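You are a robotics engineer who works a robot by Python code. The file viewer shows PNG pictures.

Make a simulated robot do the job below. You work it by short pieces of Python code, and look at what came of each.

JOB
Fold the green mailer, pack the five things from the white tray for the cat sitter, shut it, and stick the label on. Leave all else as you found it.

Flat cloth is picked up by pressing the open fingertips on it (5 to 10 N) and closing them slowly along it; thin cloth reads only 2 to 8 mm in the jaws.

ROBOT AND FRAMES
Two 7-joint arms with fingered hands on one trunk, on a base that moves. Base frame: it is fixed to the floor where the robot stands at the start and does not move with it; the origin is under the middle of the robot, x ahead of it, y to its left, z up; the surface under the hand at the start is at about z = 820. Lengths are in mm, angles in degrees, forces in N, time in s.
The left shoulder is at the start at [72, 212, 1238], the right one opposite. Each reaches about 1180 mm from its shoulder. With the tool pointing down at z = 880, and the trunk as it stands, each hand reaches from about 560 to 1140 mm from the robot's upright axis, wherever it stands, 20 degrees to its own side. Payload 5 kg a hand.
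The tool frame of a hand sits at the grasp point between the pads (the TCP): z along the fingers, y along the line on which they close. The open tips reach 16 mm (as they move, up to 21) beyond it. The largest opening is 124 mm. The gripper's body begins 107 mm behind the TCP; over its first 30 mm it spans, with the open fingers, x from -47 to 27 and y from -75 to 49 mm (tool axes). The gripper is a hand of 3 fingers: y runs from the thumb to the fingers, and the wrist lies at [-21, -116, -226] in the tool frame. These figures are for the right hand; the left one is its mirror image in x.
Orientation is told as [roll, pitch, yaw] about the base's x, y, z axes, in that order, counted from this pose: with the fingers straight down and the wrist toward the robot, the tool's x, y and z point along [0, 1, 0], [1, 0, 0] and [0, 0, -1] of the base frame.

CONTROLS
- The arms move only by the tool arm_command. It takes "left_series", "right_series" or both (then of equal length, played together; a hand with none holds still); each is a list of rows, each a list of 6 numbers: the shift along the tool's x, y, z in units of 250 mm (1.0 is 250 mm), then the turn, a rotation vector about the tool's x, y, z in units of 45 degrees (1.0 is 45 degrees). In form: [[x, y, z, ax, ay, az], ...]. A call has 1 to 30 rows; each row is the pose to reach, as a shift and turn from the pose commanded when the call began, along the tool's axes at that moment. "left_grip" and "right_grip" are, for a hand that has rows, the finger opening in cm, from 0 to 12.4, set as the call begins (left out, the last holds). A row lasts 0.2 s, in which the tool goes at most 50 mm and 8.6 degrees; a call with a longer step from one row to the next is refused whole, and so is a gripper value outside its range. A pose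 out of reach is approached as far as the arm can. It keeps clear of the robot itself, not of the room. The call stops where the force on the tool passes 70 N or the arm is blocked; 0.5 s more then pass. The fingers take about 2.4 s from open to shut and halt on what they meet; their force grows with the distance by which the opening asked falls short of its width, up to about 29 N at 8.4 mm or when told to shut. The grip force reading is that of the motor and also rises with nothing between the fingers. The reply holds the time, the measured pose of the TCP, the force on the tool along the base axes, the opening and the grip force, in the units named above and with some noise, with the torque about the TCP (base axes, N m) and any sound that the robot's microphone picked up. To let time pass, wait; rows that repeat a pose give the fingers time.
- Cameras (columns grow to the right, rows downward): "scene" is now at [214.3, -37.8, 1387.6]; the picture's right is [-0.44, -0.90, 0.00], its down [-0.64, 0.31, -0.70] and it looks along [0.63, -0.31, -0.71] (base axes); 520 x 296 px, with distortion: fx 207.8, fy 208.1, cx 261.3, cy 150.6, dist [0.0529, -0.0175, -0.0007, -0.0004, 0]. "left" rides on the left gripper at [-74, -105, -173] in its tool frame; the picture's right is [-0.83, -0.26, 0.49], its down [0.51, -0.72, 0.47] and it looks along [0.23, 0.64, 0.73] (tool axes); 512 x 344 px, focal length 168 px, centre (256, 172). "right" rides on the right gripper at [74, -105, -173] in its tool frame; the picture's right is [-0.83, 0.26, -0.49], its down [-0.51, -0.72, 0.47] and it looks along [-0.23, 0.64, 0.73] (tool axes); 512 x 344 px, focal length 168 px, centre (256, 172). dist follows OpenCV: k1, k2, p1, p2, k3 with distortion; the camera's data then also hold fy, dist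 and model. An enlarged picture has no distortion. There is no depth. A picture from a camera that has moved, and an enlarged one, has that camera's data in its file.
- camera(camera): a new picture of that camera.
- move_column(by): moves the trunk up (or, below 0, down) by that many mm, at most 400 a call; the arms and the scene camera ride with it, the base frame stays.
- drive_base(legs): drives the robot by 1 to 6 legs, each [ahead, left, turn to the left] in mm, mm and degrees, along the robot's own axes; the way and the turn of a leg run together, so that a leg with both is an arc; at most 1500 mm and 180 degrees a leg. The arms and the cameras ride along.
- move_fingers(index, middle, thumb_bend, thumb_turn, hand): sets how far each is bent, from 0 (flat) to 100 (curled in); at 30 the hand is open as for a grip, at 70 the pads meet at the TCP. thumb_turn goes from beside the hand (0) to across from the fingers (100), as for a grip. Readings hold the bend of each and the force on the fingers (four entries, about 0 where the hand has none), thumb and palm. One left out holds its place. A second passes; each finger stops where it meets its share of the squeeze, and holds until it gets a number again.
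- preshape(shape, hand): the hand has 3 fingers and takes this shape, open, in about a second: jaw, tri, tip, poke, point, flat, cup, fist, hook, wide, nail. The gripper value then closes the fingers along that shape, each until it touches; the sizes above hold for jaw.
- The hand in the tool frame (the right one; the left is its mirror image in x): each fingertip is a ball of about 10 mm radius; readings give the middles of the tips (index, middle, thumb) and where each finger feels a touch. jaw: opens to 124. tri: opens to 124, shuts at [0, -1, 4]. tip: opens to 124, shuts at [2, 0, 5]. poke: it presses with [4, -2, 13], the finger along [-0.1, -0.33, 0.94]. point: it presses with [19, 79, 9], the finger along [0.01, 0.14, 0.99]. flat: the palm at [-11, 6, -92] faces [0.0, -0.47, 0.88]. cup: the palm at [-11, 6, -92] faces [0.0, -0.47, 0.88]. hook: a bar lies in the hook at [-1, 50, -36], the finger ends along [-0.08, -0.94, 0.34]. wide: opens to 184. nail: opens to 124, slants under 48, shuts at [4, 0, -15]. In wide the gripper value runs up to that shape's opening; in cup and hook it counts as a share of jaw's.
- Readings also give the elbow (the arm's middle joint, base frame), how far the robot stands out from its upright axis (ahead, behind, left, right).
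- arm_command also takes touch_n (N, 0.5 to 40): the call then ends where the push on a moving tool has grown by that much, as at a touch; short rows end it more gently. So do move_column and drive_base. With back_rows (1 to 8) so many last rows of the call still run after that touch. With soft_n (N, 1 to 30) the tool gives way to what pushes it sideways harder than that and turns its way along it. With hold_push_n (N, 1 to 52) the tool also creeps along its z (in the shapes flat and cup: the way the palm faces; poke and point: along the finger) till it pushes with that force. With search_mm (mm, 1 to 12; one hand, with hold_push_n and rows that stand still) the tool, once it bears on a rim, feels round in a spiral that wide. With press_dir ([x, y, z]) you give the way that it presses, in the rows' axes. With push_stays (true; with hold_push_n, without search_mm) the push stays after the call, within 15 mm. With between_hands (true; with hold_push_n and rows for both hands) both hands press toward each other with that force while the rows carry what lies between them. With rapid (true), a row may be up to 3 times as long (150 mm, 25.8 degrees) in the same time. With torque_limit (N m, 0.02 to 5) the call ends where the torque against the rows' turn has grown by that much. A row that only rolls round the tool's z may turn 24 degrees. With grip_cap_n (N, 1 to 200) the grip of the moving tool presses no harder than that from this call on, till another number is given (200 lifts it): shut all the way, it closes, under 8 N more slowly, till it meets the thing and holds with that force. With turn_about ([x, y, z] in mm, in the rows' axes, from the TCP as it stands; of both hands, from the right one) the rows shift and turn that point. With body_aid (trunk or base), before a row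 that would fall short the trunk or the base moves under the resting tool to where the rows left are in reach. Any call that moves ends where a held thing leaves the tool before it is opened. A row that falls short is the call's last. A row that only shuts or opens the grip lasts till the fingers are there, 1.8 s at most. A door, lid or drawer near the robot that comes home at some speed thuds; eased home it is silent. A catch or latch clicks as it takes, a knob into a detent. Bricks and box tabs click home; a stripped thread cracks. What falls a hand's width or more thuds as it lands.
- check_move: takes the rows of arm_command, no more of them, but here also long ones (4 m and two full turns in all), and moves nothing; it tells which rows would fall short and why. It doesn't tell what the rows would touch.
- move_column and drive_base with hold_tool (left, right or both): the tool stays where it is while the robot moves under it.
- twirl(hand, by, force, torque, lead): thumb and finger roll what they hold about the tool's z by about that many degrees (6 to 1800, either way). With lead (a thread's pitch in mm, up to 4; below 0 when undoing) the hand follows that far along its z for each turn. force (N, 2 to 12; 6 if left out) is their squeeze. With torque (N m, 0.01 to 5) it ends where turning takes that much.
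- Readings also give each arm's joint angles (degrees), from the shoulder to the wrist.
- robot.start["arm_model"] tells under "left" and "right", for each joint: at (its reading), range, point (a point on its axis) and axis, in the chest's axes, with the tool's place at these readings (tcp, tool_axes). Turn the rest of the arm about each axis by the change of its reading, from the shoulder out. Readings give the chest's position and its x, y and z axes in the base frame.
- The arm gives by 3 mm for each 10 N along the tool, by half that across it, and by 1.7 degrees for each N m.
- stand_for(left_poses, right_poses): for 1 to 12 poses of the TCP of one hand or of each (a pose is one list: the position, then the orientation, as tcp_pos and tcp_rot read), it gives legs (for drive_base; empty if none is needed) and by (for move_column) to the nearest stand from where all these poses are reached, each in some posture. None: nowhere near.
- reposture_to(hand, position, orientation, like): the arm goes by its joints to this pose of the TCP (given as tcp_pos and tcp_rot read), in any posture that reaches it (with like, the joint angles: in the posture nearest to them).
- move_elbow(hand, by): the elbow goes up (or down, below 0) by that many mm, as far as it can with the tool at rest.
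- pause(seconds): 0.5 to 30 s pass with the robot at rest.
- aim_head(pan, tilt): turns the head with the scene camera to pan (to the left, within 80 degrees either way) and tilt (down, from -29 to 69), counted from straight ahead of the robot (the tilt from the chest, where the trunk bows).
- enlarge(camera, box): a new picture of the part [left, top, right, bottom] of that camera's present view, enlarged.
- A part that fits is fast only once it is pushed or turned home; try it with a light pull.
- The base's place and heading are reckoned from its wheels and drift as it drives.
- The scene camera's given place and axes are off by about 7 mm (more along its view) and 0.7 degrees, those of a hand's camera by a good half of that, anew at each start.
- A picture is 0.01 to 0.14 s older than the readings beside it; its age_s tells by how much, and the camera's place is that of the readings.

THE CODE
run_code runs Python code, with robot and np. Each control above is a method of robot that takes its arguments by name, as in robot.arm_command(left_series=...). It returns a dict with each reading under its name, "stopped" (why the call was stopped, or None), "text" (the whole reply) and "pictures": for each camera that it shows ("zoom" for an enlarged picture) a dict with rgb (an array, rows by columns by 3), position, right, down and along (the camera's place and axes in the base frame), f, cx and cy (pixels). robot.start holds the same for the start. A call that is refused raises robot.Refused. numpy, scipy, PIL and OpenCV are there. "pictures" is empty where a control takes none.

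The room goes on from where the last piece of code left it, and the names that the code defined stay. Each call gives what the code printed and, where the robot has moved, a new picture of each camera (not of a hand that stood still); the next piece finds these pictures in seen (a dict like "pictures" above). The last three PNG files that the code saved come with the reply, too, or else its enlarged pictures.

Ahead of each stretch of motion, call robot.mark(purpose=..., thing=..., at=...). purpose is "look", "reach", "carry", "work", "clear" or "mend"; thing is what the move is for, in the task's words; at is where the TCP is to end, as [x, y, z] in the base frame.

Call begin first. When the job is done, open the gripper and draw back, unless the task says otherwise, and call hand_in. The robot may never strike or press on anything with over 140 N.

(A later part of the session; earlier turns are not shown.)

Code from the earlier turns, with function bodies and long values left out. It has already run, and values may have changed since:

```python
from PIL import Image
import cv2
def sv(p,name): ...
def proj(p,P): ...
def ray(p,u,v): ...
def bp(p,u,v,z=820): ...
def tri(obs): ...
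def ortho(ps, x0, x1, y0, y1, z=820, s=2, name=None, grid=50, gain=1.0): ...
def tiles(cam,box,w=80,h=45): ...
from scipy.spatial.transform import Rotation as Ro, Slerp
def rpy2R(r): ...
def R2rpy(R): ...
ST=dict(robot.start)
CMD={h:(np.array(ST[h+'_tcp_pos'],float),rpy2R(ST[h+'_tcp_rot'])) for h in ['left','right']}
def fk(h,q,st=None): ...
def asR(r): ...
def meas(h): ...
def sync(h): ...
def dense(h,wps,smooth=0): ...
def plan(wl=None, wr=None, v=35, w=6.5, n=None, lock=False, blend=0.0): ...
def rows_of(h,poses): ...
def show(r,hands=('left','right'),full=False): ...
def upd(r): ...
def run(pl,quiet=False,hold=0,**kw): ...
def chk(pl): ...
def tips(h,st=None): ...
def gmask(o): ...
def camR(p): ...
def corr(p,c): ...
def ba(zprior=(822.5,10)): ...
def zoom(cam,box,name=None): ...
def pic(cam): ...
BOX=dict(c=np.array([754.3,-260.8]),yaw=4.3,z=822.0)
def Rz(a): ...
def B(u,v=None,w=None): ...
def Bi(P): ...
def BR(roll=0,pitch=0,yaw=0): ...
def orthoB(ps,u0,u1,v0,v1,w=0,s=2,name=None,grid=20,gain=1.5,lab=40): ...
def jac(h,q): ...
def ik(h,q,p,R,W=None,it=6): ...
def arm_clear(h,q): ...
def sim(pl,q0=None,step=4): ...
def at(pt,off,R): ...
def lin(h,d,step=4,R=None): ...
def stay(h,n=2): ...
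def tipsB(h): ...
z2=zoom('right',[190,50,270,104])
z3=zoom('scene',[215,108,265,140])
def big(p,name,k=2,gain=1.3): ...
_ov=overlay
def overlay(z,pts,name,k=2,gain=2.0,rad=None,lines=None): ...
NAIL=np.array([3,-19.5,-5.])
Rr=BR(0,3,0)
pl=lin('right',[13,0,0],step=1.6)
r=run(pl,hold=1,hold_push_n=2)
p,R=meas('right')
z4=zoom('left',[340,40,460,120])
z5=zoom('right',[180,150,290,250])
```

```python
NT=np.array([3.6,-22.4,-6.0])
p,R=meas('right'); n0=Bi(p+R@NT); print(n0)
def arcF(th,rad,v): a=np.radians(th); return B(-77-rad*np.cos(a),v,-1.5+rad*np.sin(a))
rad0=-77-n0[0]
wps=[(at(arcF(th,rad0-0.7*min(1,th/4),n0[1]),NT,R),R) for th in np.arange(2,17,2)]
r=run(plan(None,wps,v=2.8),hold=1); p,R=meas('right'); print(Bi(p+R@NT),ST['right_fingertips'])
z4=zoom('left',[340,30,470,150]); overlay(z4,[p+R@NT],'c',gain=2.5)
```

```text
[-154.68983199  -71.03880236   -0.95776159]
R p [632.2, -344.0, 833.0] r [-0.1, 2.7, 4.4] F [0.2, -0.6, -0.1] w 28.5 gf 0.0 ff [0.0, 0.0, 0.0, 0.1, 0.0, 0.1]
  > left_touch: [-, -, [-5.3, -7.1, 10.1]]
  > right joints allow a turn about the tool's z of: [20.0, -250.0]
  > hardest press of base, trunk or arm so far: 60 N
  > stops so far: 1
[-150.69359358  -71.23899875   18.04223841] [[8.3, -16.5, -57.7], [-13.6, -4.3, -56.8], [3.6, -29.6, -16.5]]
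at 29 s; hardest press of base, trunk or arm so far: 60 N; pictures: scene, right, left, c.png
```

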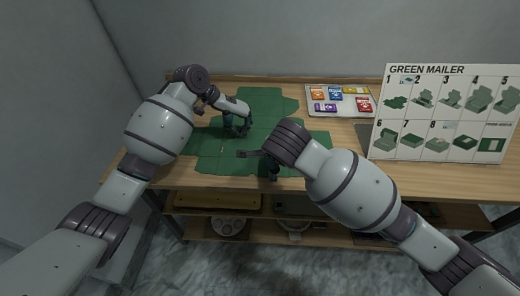

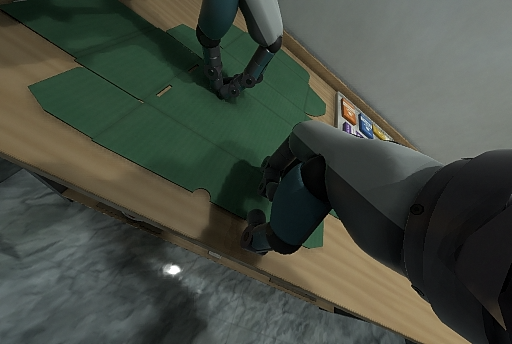

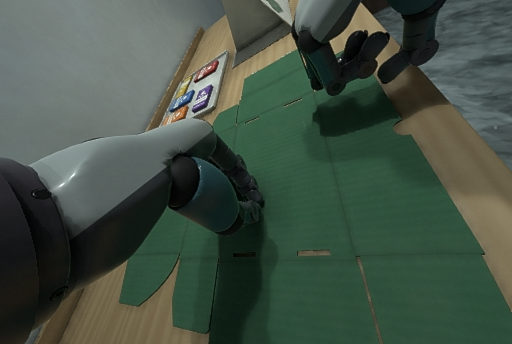

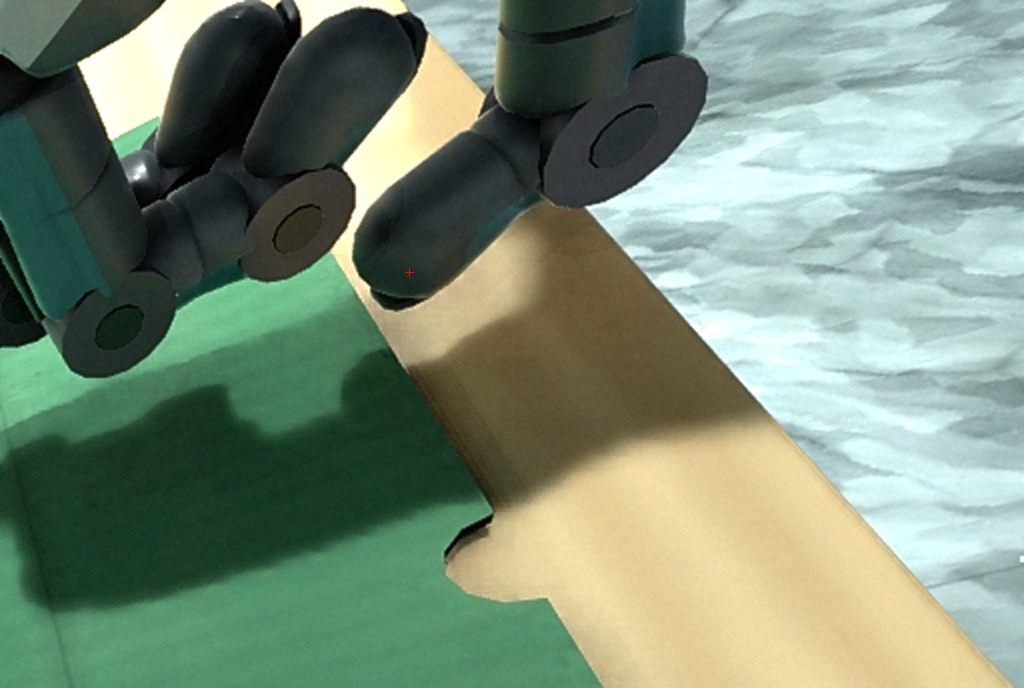

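```python
def Tm(axis,pt,ang):
    R=Ro.from_rotvec(np.array(axis,float)*np.radians(ang)).as_matrix(); T=np.eye(4); T[:3,:3]=R; T[:3,3]=np.array(pt)-R@np.array(pt,float); return T
HW=-1.0
PAN={}
PAN['base']=(None,None,None,[(-77,-124),(-77,124),(77,124),(77,-124)])
notch=[(-155.5+10.8*np.sin(a),10.8*np.cos(a)) for a in np.linspace(0,np.pi,7)]
PAN['F']=('base',(0,1,0),(-77,0,HW),[(-77,121),(-155.5,121)]+notch+[(-155.5,-121),(-77,-121)])
PAN['Bk']=('base',(0,-1,0),(77,0,HW),[(77,121),(155.5,121),(155.5,-121),(77,-121)])
PAN['lid']=('Bk',(0,-1,0),(155.5,0,HW),[(155.5,113),(306,113),(306,-113),(155.5,-113)])
PAN['tuck']=('lid',(0,-1,0),(306,0,HW),[(306,108),(357,108),(372,102),(378.5,87),(378.5,-87),(372,-102),(357,-108),(306,-108)])
for s,n in((1,'L'),(-1,'R')):
    PAN['eF'+n]=('F',(s,0,0),(0,s*121,HW),[(-79.5,s*121),(-79.5,s*189),(-84,s*193.5),(-137.5,s*193.5),(-150,s*168),(-153.5,s*121)])
    PAN['eB'+n]=('Bk',(s,0,0),(0,s*121,HW),[(80.5,s*121),(80.5,s*189),(85,s*193.5),(137.5,s*193.5),(150,s*168),(153.5,s*121)])
    PAN['o'+n]=('base',(s,0,0),(0,s*124,HW),[(-79,s*124),(-79,s*203),(79,s*203),(79,s*124)])
    PAN['s'+n]=('o'+n,(s,0,0),(0,s*203,HW),[(-74.5,s*203),(-74.5,s*209.5),(74.5,s*209.5),(74.5,s*203)])
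    PAN['i'+n]=('s'+n,(s,0,0),(0,s*209.5,HW),[(-74.5,s*209.5),(-72,s*286.5),(-56,s*286.5),(-54,s*289.5),(-27,s*289.5),(-25,s*286.5),(25,s*286.5),(27,s*289.5),(54,s*289.5),(56,s*286.5),(72,s*286.5),(74.5,s*209.5)])
    PAN['f'+n]=('lid',(s,0,0),(0,s*113,HW),[(158.5,s*113),(161,s*124),(170,s*140),(184,s*155),(202,s*169),(222,s*182),(276,s*182),(299,s*113)])
ANG={k:0.0 for k in PAN}
def panT(k,A):
    par,ax,pt,_=PAN[k]
    if par is None: return np.eye(4)
    return panT(par,A)@Tm(ax,pt,A[k])
def ppt(k,u,v,w=0,A=None):
    return (panT(k,A or ANG)@np.array([u,v,w,1.]))[:3]
def outl(A=None,keys=None,w=0):
    A=A or ANG; L=[]
    for k in keys or PAN:
        T=panT(k,A); P=np.array([[u,v,w,1] for u,v in PAN[k][3]+PAN[k][3][:1]])
        L.append(B((P@T.T)[:,:3]))
    if not keys:
        for su in(1,-1):
            for sv_ in(1,-1): L.append(B(np.array([[su*25,sv_*115,0],[su*56,sv_*115,0],[su*56,sv_*120,0],[su*25,sv_*120,0],[su*25,sv_*115,0.]])))
    return L
zA=zoom('left',[215,30,512,330]); overlay(zA,None,'a',lines=outl(),k=2.4,gain=1.8)
zB=zoom('right',[10,40,280,230]); overlay(zB,None,'b',lines=outl(),k=2.4,gain=2.2)
zC=zoom('scene',[190,130,270,182]); overlay(zC,None,'c',lines=outl(),k=2,gain=1.8)
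```

```text
at 29 s; hardest press of base, trunk or arm so far: 60 N; pictures: a.png, b.png, c.png
```

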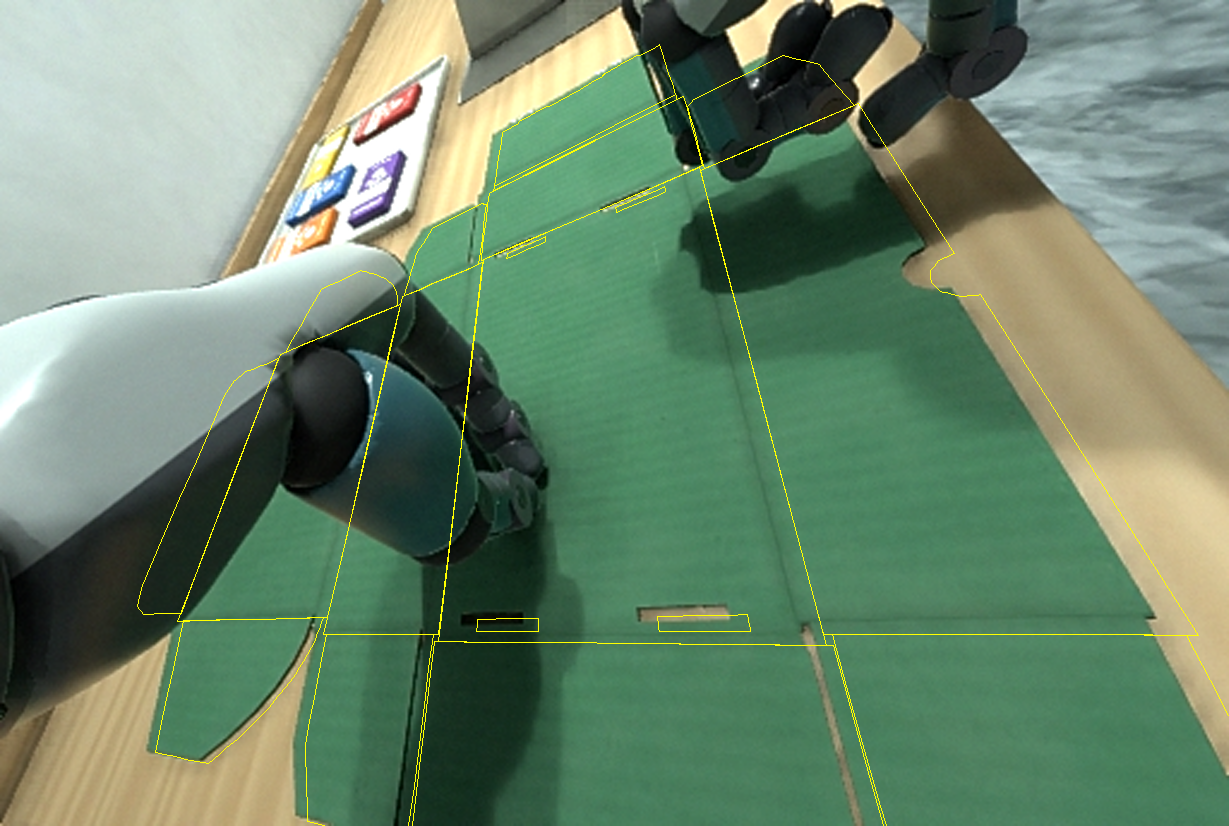

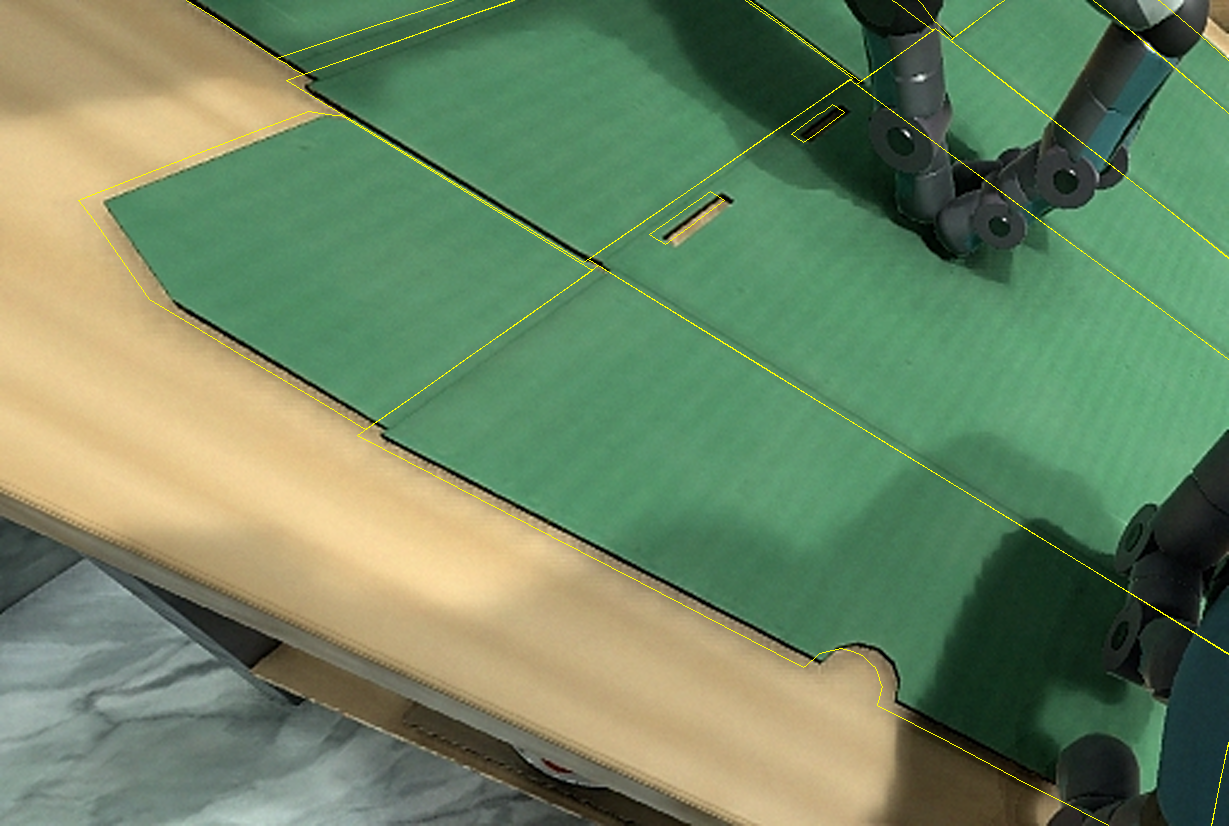

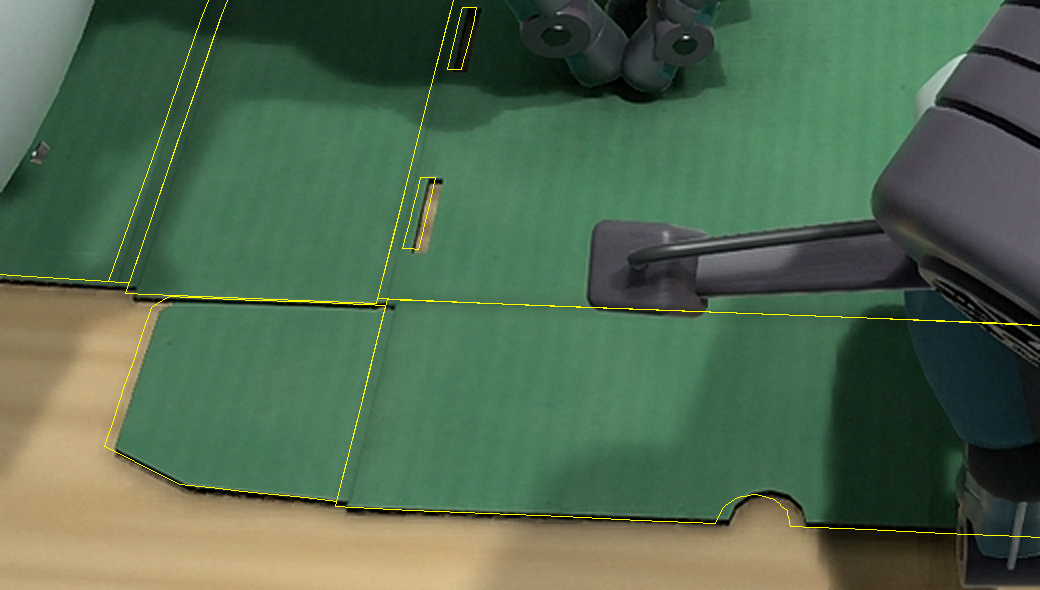

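```python
def state(full=True):
    r=upd(robot.camera(camera='scene')); show(r,full=full); return r
r=state(); print(r['left_ft_torque'],r['right_ft_torque'])
# table edge in the box frame
zE=zoom('scene',[150,165,270,200]); _=orthoB([zE],-240,-60,-20,330,w=-2,name='a',s=3)
print(Bi(meas('left')[0]))
```

```text
Traceback (most recent call last):
  File "code27", line 3, in <module>
    r=state(); print(r['left_ft_torque'],r['right_ft_torque'])
  File "code27", line 2, in state
    r=upd(robot.camera(camera='scene')); show(r,full=full); return r
                                         ~~~~^^^^^^^^^^^^^
  File "code7", line 37, in show
    print(h[0].upper(),'p',r[h+'_tcp_pos'],'r',r[h+'_tcp_rot'],'F',r[h+'_wrist_force'],'w',r[h+'_grip_width'],'gf',r[h+'_grip_force'],'ff',r[h+'_finger forces'])
                           ~^^^^^^^^^^^^^^
KeyError: 'left_tcp_pos'
at 29 s; hardest press of base, trunk or arm so far: 60 N; pictures: none, as the robot has not moved
```

```python
def state():
    for h in('left','right'):
        print(h,'B',Bi(meas(h)[0]).round(1),'rot',R2rpy(Rz(-BOX['yaw'])@meas(h)[1]).round(1),'F',ST[h+'_wrist_force'],'T',ST[h+'_ft_torque'],'ff',ST[h+'_finger forces'],'tips',ST[h+'_fingertips'],'q',ST[h+'_joint angles'])
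state()
zE=zoom('scene',[150,165,270,200]); _=orthoB([zE],-240,-60,-20,330,w=-2,name='a',s=3)
z2=zoom('right',[190,55,270,110]); overlay(z2,tips('left'),'b',rad=10,gain=2.2)
```

```text
left B [25.1 56.5 15.9] rot [  0.1   0.  -70.1] F [-1.0, 2.0, 5.4] T [0.09, 0.05, 0.01] ff [0.1, 0.0, 0.1, 0.0, 6.9, 0.0] tips [[-8.7, 7.2, 2.8], [15.1, 8.5, 3.2], [0.2, -7.8, 1.3]] q [65.3, 22.6, -24.3, 88.0, 61.1, -87.0, -41.0]
right B [-128.6  -74.8   11. ] rot [-0.1  2.7  0.1] F [0.2, -0.6, -0.1] T [0.01, 0.04, 0.03] ff [0.0, 0.0, 0.0, 0.1, 0.0, 0.1] tips [[8.3, -16.5, -57.7], [-13.6, -4.3, -56.8], [3.6, -29.6, -16.5]] q [62.4, 26.5, -51.7, 120.9, 17.1, -99.6, 57.1]
at 29 s; hardest press of base, trunk or arm so far: 60 N; pictures: a.png, b.png
```

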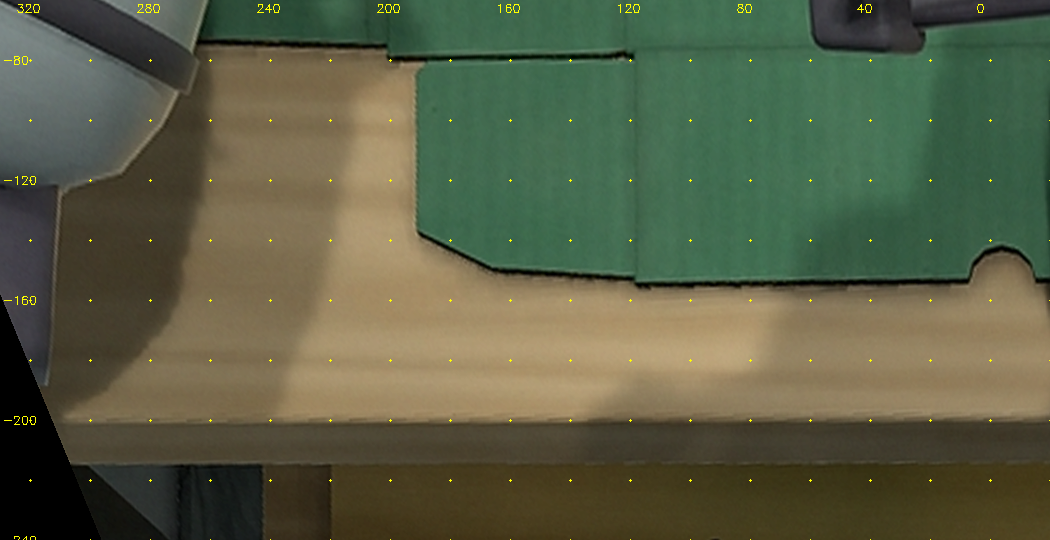

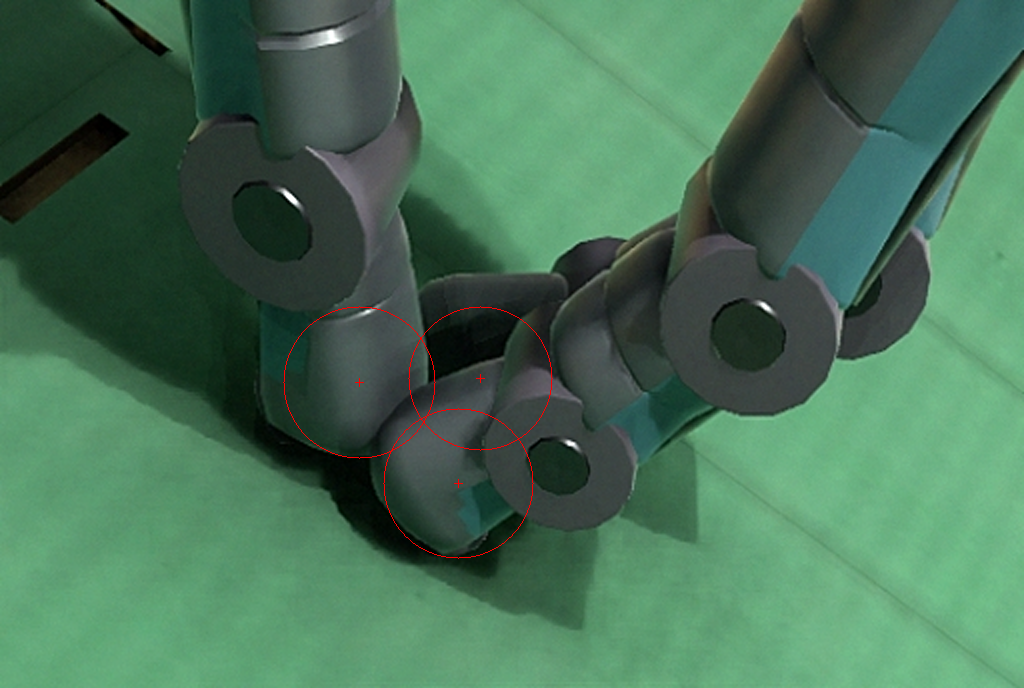

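```python
robot.mark(purpose='mend',thing='fold up the front wall',at=[float(x) for x in B(-135,-40,-8)])
r=run(stay('left',5),hold_push_n=9,push_stays=True,left_grip=0); print(ST['left_fingertips'])
Rr=BR(0,6,0)
pl=plan(None,[(at(B(-162,-45,8),NT,Rr),Rr),(at(B(-161,-38,1.5),NT,Rr),Rr)],v=9)
r=run(pl,quiet=True)
r=run(lin('right',[0,0,-5],step=1.5),touch_n=1.2); p,R=meas('right'); print(Bi(p+R@NT),tipsB('right'))
z4=zoom('left',[340,40,490,170]); overlay(z4,[p+R@NT],'c',gain=2.2)
zE=zoom('scene',[190,130,270,182]); _=orthoB([zE],-210,20,-60,220,w=0,name='a',s=3)
```

```text
L p [776.0, -203.3, 838.6] r [0.1, -0.3, -65.7] F [1.9, 0.9, 5.5] w 0.0 gf 28.9 ff [0.0, 0.0, 0.0, 0.0, 0.0, 0.0]
  > left joints allow a turn about the tool's z of: [150.0, -100.0]
  > hardest press of base, trunk or arm so far: 60 N
  > stops so far: 1
[[-7.5, 5.4, 5.0], [14.7, 3.0, 2.9], [2.0, -3.5, 1.9]]
R p [629.0, -333.2, 822.4] r [-0.2, 4.3, 4.1] F [0.8, -0.3, -0.1] w 28.5 gf 0.1 ff [0.1, 0.0, 0.1, 0.0, 0.0, 0.1]
  > right joints allow a turn about the tool's z of: [20.0, -250.0]
  > hardest press of base, trunk or arm so far: 60 N
  > stops so far: 1
[-152.85100391  -60.10406583    8.05006686] [[-143.1  -55.3   59.1]
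 [-131.   -77.2   57.4]
 [-159.2  -60.    19.1]]
at 35 s; hardest press of base, trunk or arm so far: 60 N; pictures: scene, right, left, c.png, a.png
```

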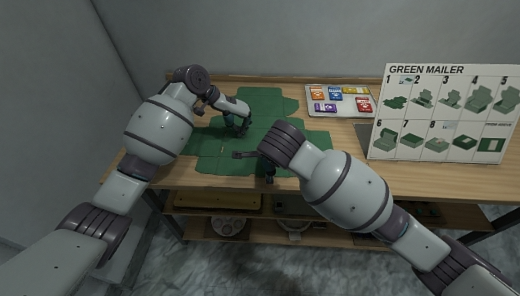

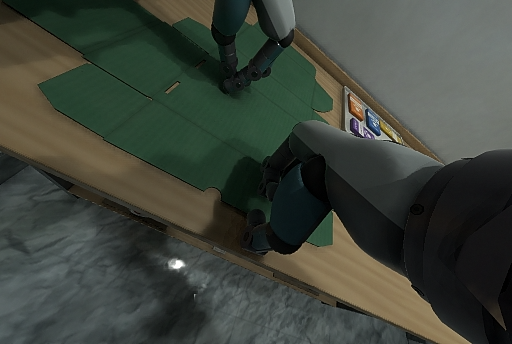

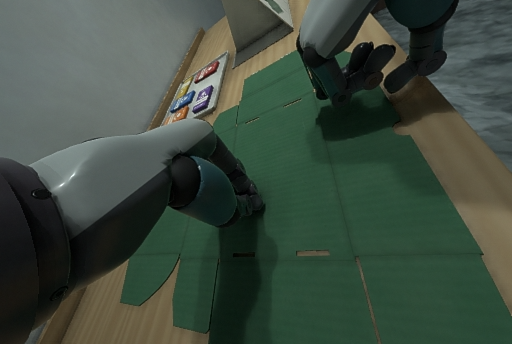

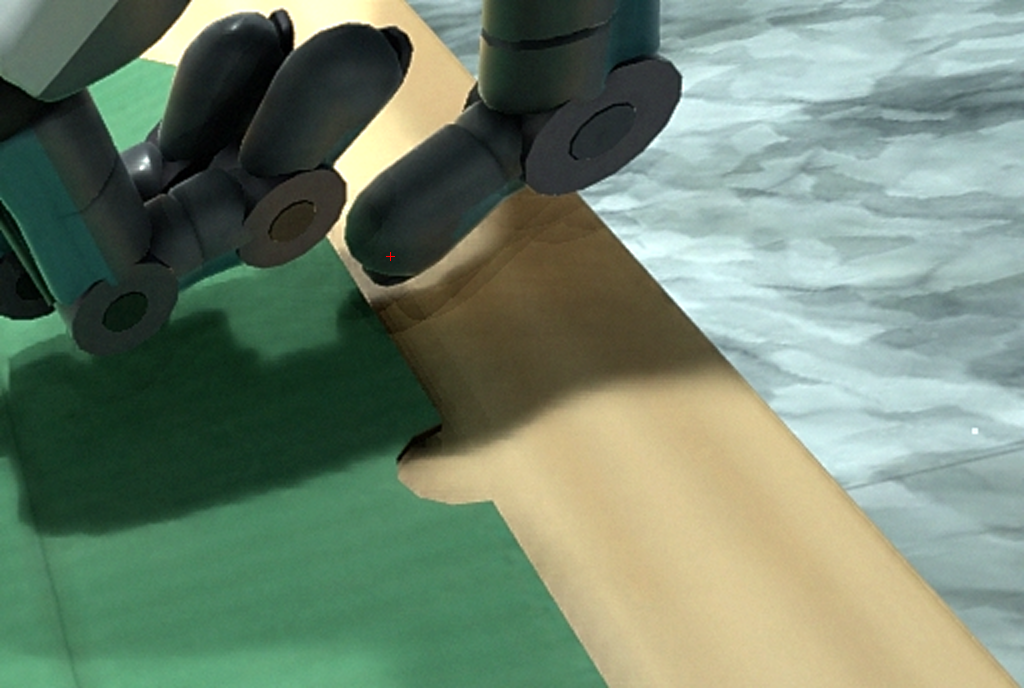

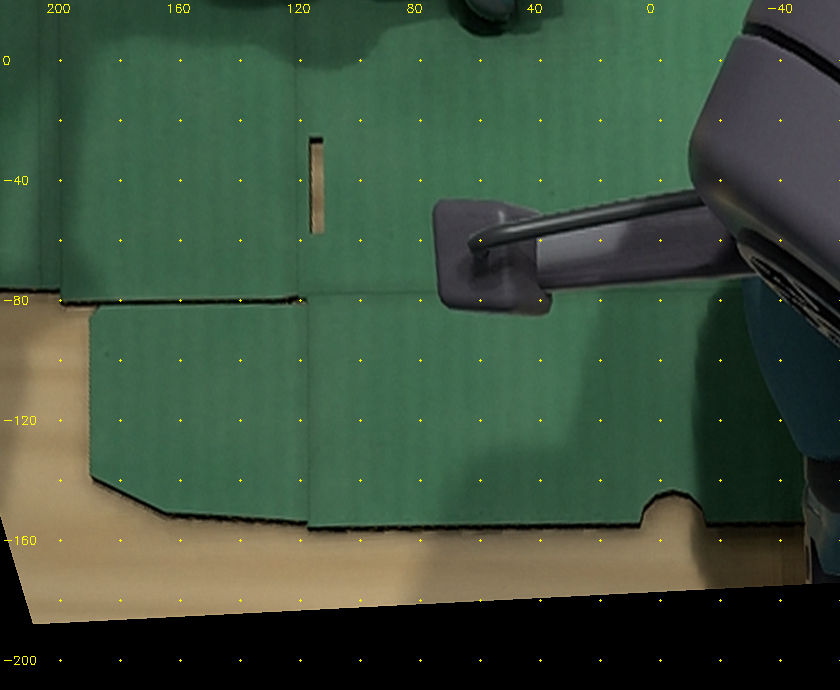

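```python
state(); print(ST['text'])
LOG=[]
_run=run
def run(pl,quiet=False,hold=0,**kw):
    r=_run(pl,quiet=True,hold=hold,**kw); LOG.append(r['text'])
    if not quiet: show(r,tuple(pl.keys()))
    elif r['stopped']: print('STOPPED:',r['stopped'])
    return r
def show(r,hands=('left','right'),full=False):
    if r.get('stopped'): print('STOPPED:',r['stopped'])
    for h in hands:
        print(h[0].upper(),'B',Bi(r[h+'_tcp_pos']).round(1).tolist(),'r',R2rpy(Rz(-BOX['yaw'])@rpy2R(r[h+'_tcp_rot'])).round(1).tolist(),'F',r[h+'_wrist_force'],'w',r[h+'_grip_width'],'gf',r[h+'_grip_force'],'ff',r[h+'_finger forces'])
        if full: print('   q',r[h+'_joint angles'],'el',Bi(r[h+'_elbow']).round(0),'bend',r[h+'_bend'],'tips',r[h+'_fingertips'])
    known=('time_s','left_','right_','trunk travel','robot x','stands out','chest ','head pan','left joints allow','right joints allow','hardest press','stops so far','stopped in')
    for l in r['text'].split('\n'):
        if l.strip() and (not l.startswith(known) or '_touch' in l): print('  >',l)
z2=zoom('right',[190,55,270,110]); overlay(z2,tips('left'),'b',rad=10,gain=2.2)
```

```text
left B [25.7 56.7 15.9] rot [  0.4  -0.2 -69.9] F [-2.3, 1.4, 9.3] T [0.02, -0.01, 0.01] ff [0.0, 0.1, 0.0, 0.0, 0.1, 0.0] tips [[-7.0, 4.0, 3.4], [15.9, 5.9, 4.8], [5.6, -0.5, 1.5]] q [65.2, 22.6, -24.3, 88.2, 61.1, -86.8, -41.1]
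right B [-131.   -63.8    0.4] rot [-0.2  4.3 -0.2] F [0.8, -0.3, -0.1] T [-0.02, -0.03, 0.04] ff [0.1, 0.0, 0.1, 0.0, 0.0, 0.1] tips [[8.3, -16.5, -57.7], [-13.6, -4.3, -56.8], [3.6, -29.6, -16.5]] q [62.0, 25.0, -52.0, 119.6, 17.0, -100.4, 57.4]
time_s: 33.6
left_tcp_pos: [776.2, -201.3, 837.9]
left_tcp_rot: [0.4, -0.2, -65.6]
left_wrist_force: [-2.3, 1.4, 9.3]
left_still pressing with: 9
left_ft_torque: [0.02, -0.01, 0.01]
left_grip_width: 0.0
left_grip_force: 28.3
left_shape: jaw
left_bend: [71.0, 71.0, 70.0, 100.0]
left_finger forces: [0.0, 0.1, 0.0, 0.0, 0.1, 0.0]
left_fingertips: [[-7.0, 4.0, 3.4], [15.9, 5.9, 4.8], [5.6, -0.5, 1.5]]
left_joint angles: [65.2, 22.6, -24.3, 88.2, 61.1, -86.8, -41.1]
left_elbow: [348.6, 31.2, 906.8]
right_tcp_pos: [629.0, -333.2, 822.4]
right_tcp_rot: [-0.2, 4.3, 4.1]
right_wrist_force: [0.8, -0.3, -0.1]
right_ft_torque: [-0.02, -0.03, 0.04]
right_grip_width: 28.5
right_grip_force: 0.1
right_shape: fingers
right_bend: [94.0, 93.0, 50.0, 100.0]
right_finger forces: [0.1, 0.0, 0.1, 0.0, 0.0, 0.1]
right_fingertips: [[8.3, -16.5, -57.7], [-13.6, -4.3, -56.8], [3.6, -29.6, -16.5]]
right_joint angles: [62.0, 25.0, -52.0, 119.6, 17.0, -100.4, 57.4]
right_elbow: [374.6, -737.6, 886.6]
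right joints allow a turn about the tool's z of: [20.0, -250.0]
trunk travel left (down, up): [-433.0, 130.0]
robot x, y, heading: [6.4, -377.4, 4.0]
stands out: [830.0, 260.0, 471.0, 477.0]
chest position: [58.6, -371.7, 1249.1]
chest axes: [[0.8876, 0.0628, -0.4564], [-0.0707, 0.9975, -0.0002], [0.4552, 0.0325, 0.8898]]
head pan, tilt: [4.1, 48.0]
hardest press of base, trunk or arm so far: 60 N
stops so far: 1
at 35 s; hardest press of base, trunk or arm so far: 60 N; pictures: b.png
```

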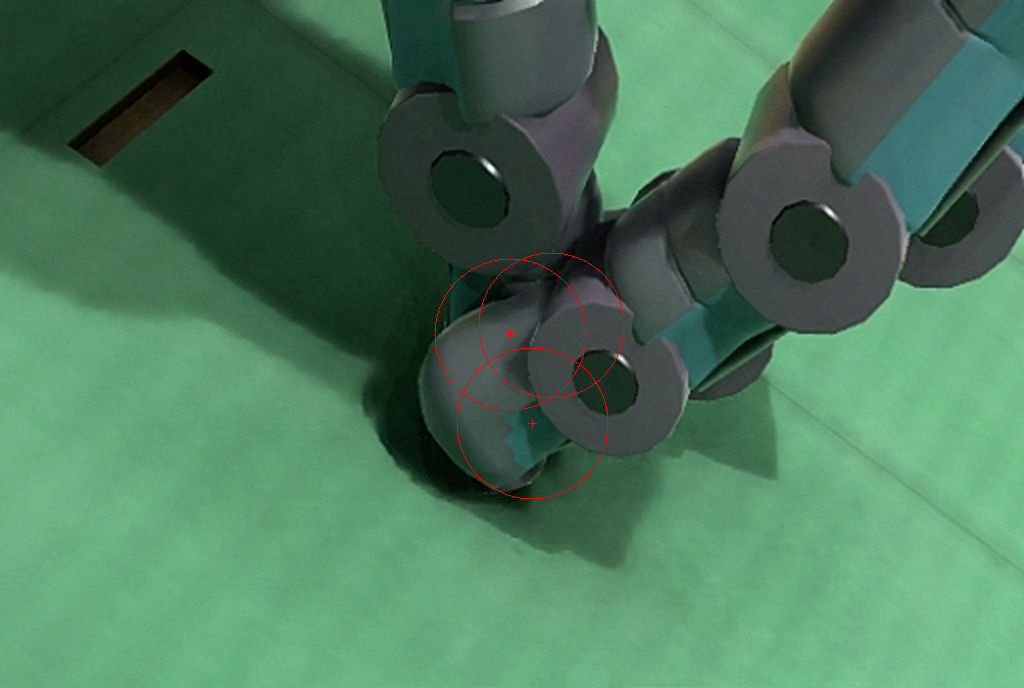

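```python
pl=plan(None,[(at(B(-160,-54,6),NT,Rr),Rr),(at(B(-160,-48,1.0),NT,Rr),Rr)],v=7)
r=run(pl)
if not r['stopped']:
    r=run(lin('right',[0,0,-5],step=1.5),touch_n=1.2); p,R=meas('right'); print(Bi(p+R@NT),tipsB('right'))
```

```text
R B [-135.6, -52.1, -9.2] r [0.2, 6.0, -0.4] F [-0.3, -0.8, 1.0] w 28.7 gf 0.2 ff [0.0, 0.1, 0.0, 0.1, 0.4, 0.0]
  > right_touch: [-, -, [-1.2, -20.8, -4.3]]
STOPPED: stopped in row 2 (right hand): the force on the tool changed by as much as was asked; the commanded pose now lies on the row's line, as far along as the tool got
R B [-137.1, -51.8, -10.8] r [0.2, 6.0, -0.4] F [-0.7, 0.1, 0.5] w 28.4 gf 0.1 ff [0.0, 0.1, 0.0, 0.1, 1.0, 0.0]
  > right_touch: [-, -, [-2.3, -20.9, -6.1]]
[-158.71709385  -48.07880615   -2.4789699 ] [[-147.4  -43.6   48.3]
 [-135.5  -65.6   46.1]
 [-164.   -49.1    9.4]]
at 38 s; hardest press of base, trunk or arm so far: 60 N; pictures: scene, right
```

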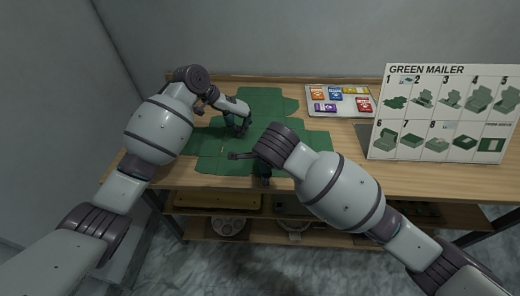

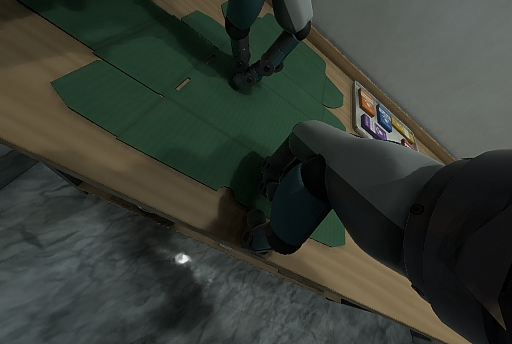

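```python
def pdir(h,d): 
    d=Rz(BOX['yaw'])@np.asarray(d,float); d=CMD[h][1].T@d; return [float(x) for x in d/np.linalg.norm(d)]
r=run(stay('right',6),hold_push_n=4,press_dir=pdir('right',[1,0,0])); p,R=meas('right'); print(Bi(p+R@NT),ST['right_fingertips'])
z4=zoom('left',[340,40,490,170]); overlay(z4,[p+R@NT],'a',gain=2.2)
if not r['stopped']:
    p0,R=CMD['right']; hs=[0.7,1.5,2.5,4,6,8,10,12,14,16,16]
    pl={'right':[(p0+Rz(BOX['yaw'])@np.array([78.5-np.sqrt(78.5**2-h*h),0,h]),R) for h in hs]}
    r=run(pl,hold_push_n=4,press_dir=pdir('right',[1,0,-0.1])); p,R=meas('right'); print(Bi(p+R@NT),ST['right_fingertips'])
    z4=zoom('left',[340,40,490,170]); overlay(z4,[p+R@NT],'c',gain=2.2)
```

```text
R B [-130.9, -50.5, -10.8] r [0.2, 6.1, -0.4] F [-1.7, -0.6, 2.3] w 28.4 gf 2.2 ff [0.0, 0.0, 0.1, 0.0, 3.4, 0.0]
  > right_touch: [-, -, [-1.1, -22.1, -6.3]]
[-152.48474728  -46.74134477   -2.44119829] [[8.3, -16.5, -57.7], [-13.6, -4.3, -56.8], [2.8, -30.8, -15.7]]
R B [-125.3, -51.8, 4.6] r [0.2, 6.0, -0.4] F [-0.4, 0.6, -0.6] w 28.4 gf 0.1 ff [0.0, 0.0, 0.0, 0.1, 0.1, 0.1]
[-146.88282842  -48.06608851   12.9210301 ] [[8.3, -16.5, -57.7], [-13.6, -4.3, -56.8], [2.8, -30.8, -15.7]]
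at 44 s; hardest press of base, trunk or arm so far: 60 N; pictures: scene, right, a.png, c.png
```

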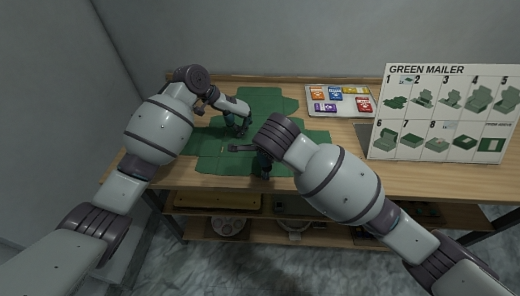

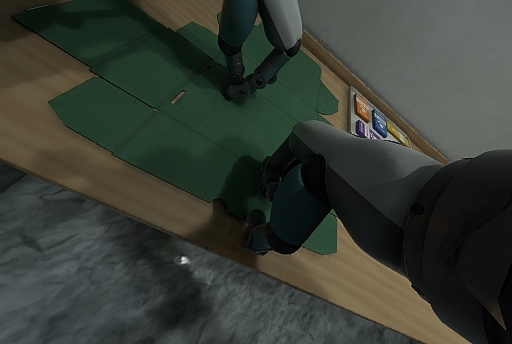

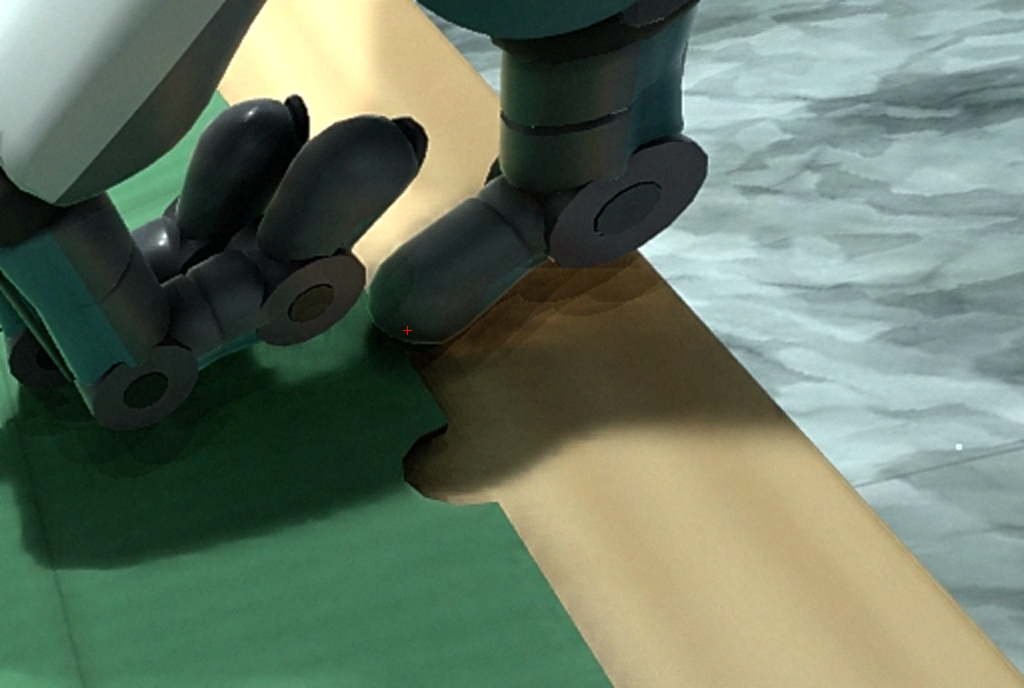

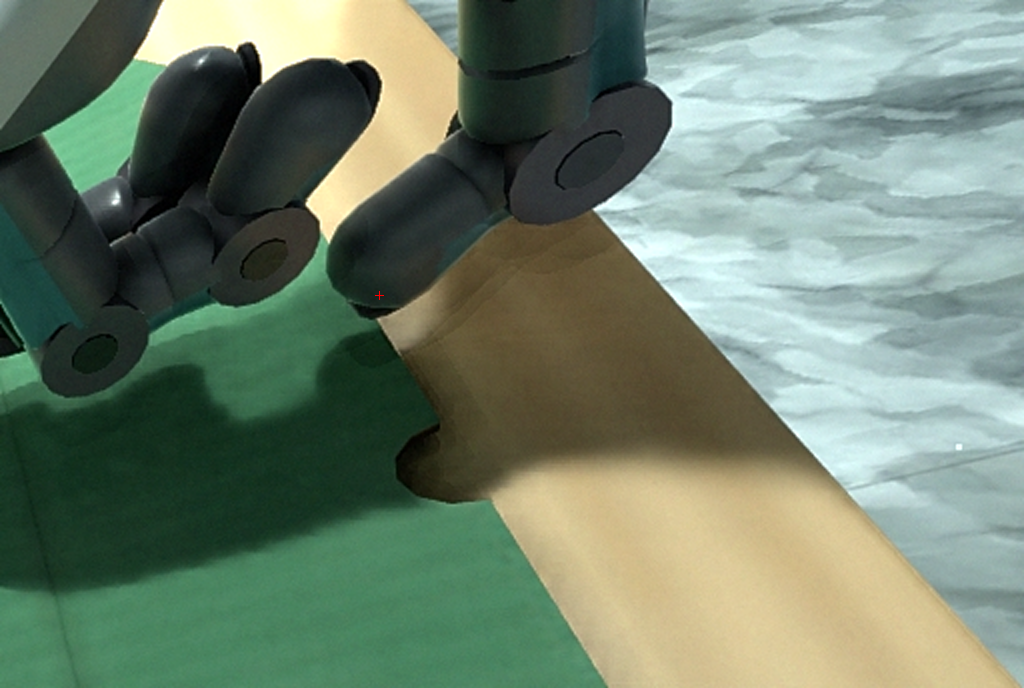

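```python
TB=np.array([2.8,-28,-15.])   # right thumb ball in this shape
sync('left')
pL,RL=CMD['left']; DR=85
Rr=BR(0,0,8)
wl=[(pL+Rz(BOX['yaw'])@np.array([-DR*0.8,0,0]),RL),(pL+Rz(BOX['yaw'])@np.array([-DR,0,0]),RL)]
wr=[(at(B(-245,-68,22),TB,Rr),Rr),(at(B(-264,-72,-2),TB,Rr),Rr)]
pl=plan(wl,wr,v=12,lock=True,blend=1)
sim(pl); _=chk(pl)
pl2=plan(None,wr+[(at(B(-260,-72,-16),TB,Rr),Rr),(at(B(-232,-72,-16),TB,Rr),Rr)],v=12); _=chk(pl2)
```

```text
left n 11 q [ 57.  27. -23. 103.  61. -88. -35.] elbow [-440.  352.   57.] wrist [-81. 171. 243.] {'table': 65, 'wall': 225, 'card': 511} err 0.1
right n 11 q [ 54.  32. -57. 134.  10. -97.  57.] elbow [-480. -500.   50.] wrist [-348. -108.  209.] {'table': 99, 'wall': 661, 'card': 268} err 0.3
every row is in reach
left fingertips at the last pose, as now bent (base frame): [[683.0, -211.0, 832.0], [709.0, -209.0, 829.0], [697.0, -212.0, 835.0]]
right fingertips at the last pose, as now bent (base frame): [[508.0, -343.0, 863.0], [524.0, -361.0, 863.0], [496.0, -351.0, 822.0]]
every row is in reach
right fingertips at the last pose, as now bent (base frame): [[540.0, -341.0, 849.0], [556.0, -359.0, 849.0], [528.0, -349.0, 808.0]]
at 47 s; hardest press of base, trunk or arm so far: 60 N; pictures: scene
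```

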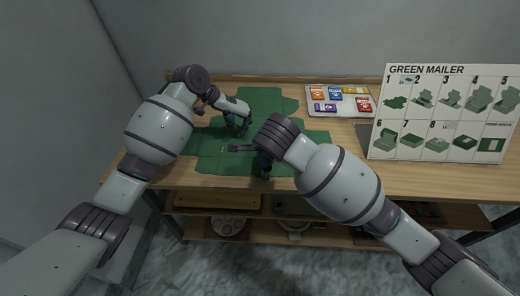

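```python
p,R=meas('right')
def onplane(z,u,v,p,R,x):
    o=R.T@(z['position']-p); d=R.T@ray(z,u,v); return o+d*(x-o[0])/d[0]
for n,(u,v),x in (('DIP',(265,260),19),('PIP',(95,350),20),('thumb hub',(590,163),14),('thumb ball',(372,262),3),('index ball',(318,105),8),('nail',(372,312),3)):
    print(n,onplane(z4,u/2,v/2,p,R,x).round(1))
z5=zoom('right',[235,120,305,260]); overlay(z5,tips('right'),'b',rad=10,gain=2.5)
```

```text
DIP [ 19.   -1.1 -41.8]
PIP [ 20.   30.8 -39.6]
thumb hub [ 14.  -51.  -26.5]
thumb ball [  3.  -21.8 -15. ]
index ball [  8.  -14.2 -60.1]
nail [  3.  -21.3  -1.1]
at 49 s; hardest press of base, trunk or arm so far: 60 N; pictures: b.png
```

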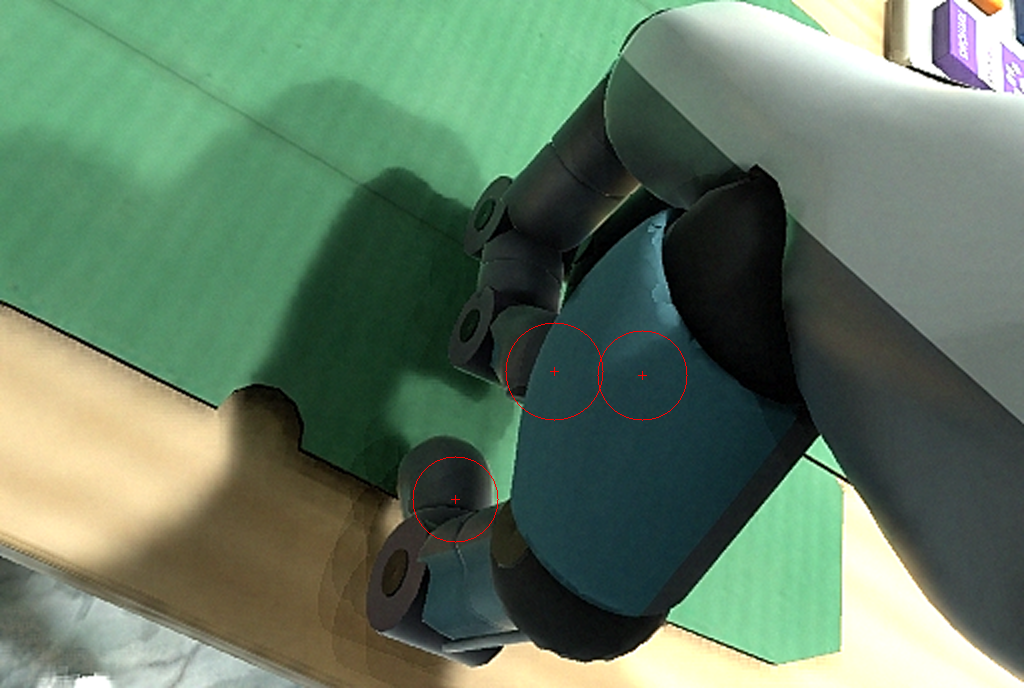

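```python
Rr=BR(0,-12,5)
wr=[(at(B(-245,-66,24),TB,Rr),Rr),(at(B(-266,-72,0),TB,Rr),Rr)]
pl=plan(wl,wr,v=12,lock=True,blend=1); sim(pl)
robot.mark(purpose='work',thing='slide the mailer to the table edge',at=[float(x) for x in wl[-1][0]])
r=run(pl)
zE=zoom('scene',[170,110,290,210]); zR=zoom('right',[0,20,300,260]); zL=zoom('left',[200,20,512,344])
_=orthoB([zE],-270,150,-200,330,w=0,name='a',s=2); _=orthoB([zR],-270,150,-200,330,w=0,name='b',s=2,gain=2)
```

```text
left n 11 q [ 57.  27. -23. 103.  61. -88. -35.] elbow [-440.  352.   57.] wrist [-81. 171. 243.] {'table': 65, 'wall': 225, 'card': 511} err 0.1
right n 11 q [ 52.  34. -62. 137.  -6. -93.  63.] elbow [-501. -514.   48.] wrist [-393. -107.  188.] {'table': 100, 'wall': 661, 'card': 271} err 0.2
L B [-58.2, 56.2, 17.4] r [0.6, -0.3, -69.9] F [3.9, 0.5, 11.4] w 0.0 gf 28.9 ff [0.0, 0.1, 0.0, 0.0, 0.0, 0.0]
R B [-233.1, -72.1, -6.6] r [-0.2, -12.0, 5.3] F [-0.8, 0.4, 0.7] w 28.4 gf 0.1 ff [0.0, 0.0, 0.0, 0.0, 0.0, 0.1]
at 53 s; hardest press of base, trunk or arm so far: 60 N; pictures: scene, right, left, a.png, b.png
```

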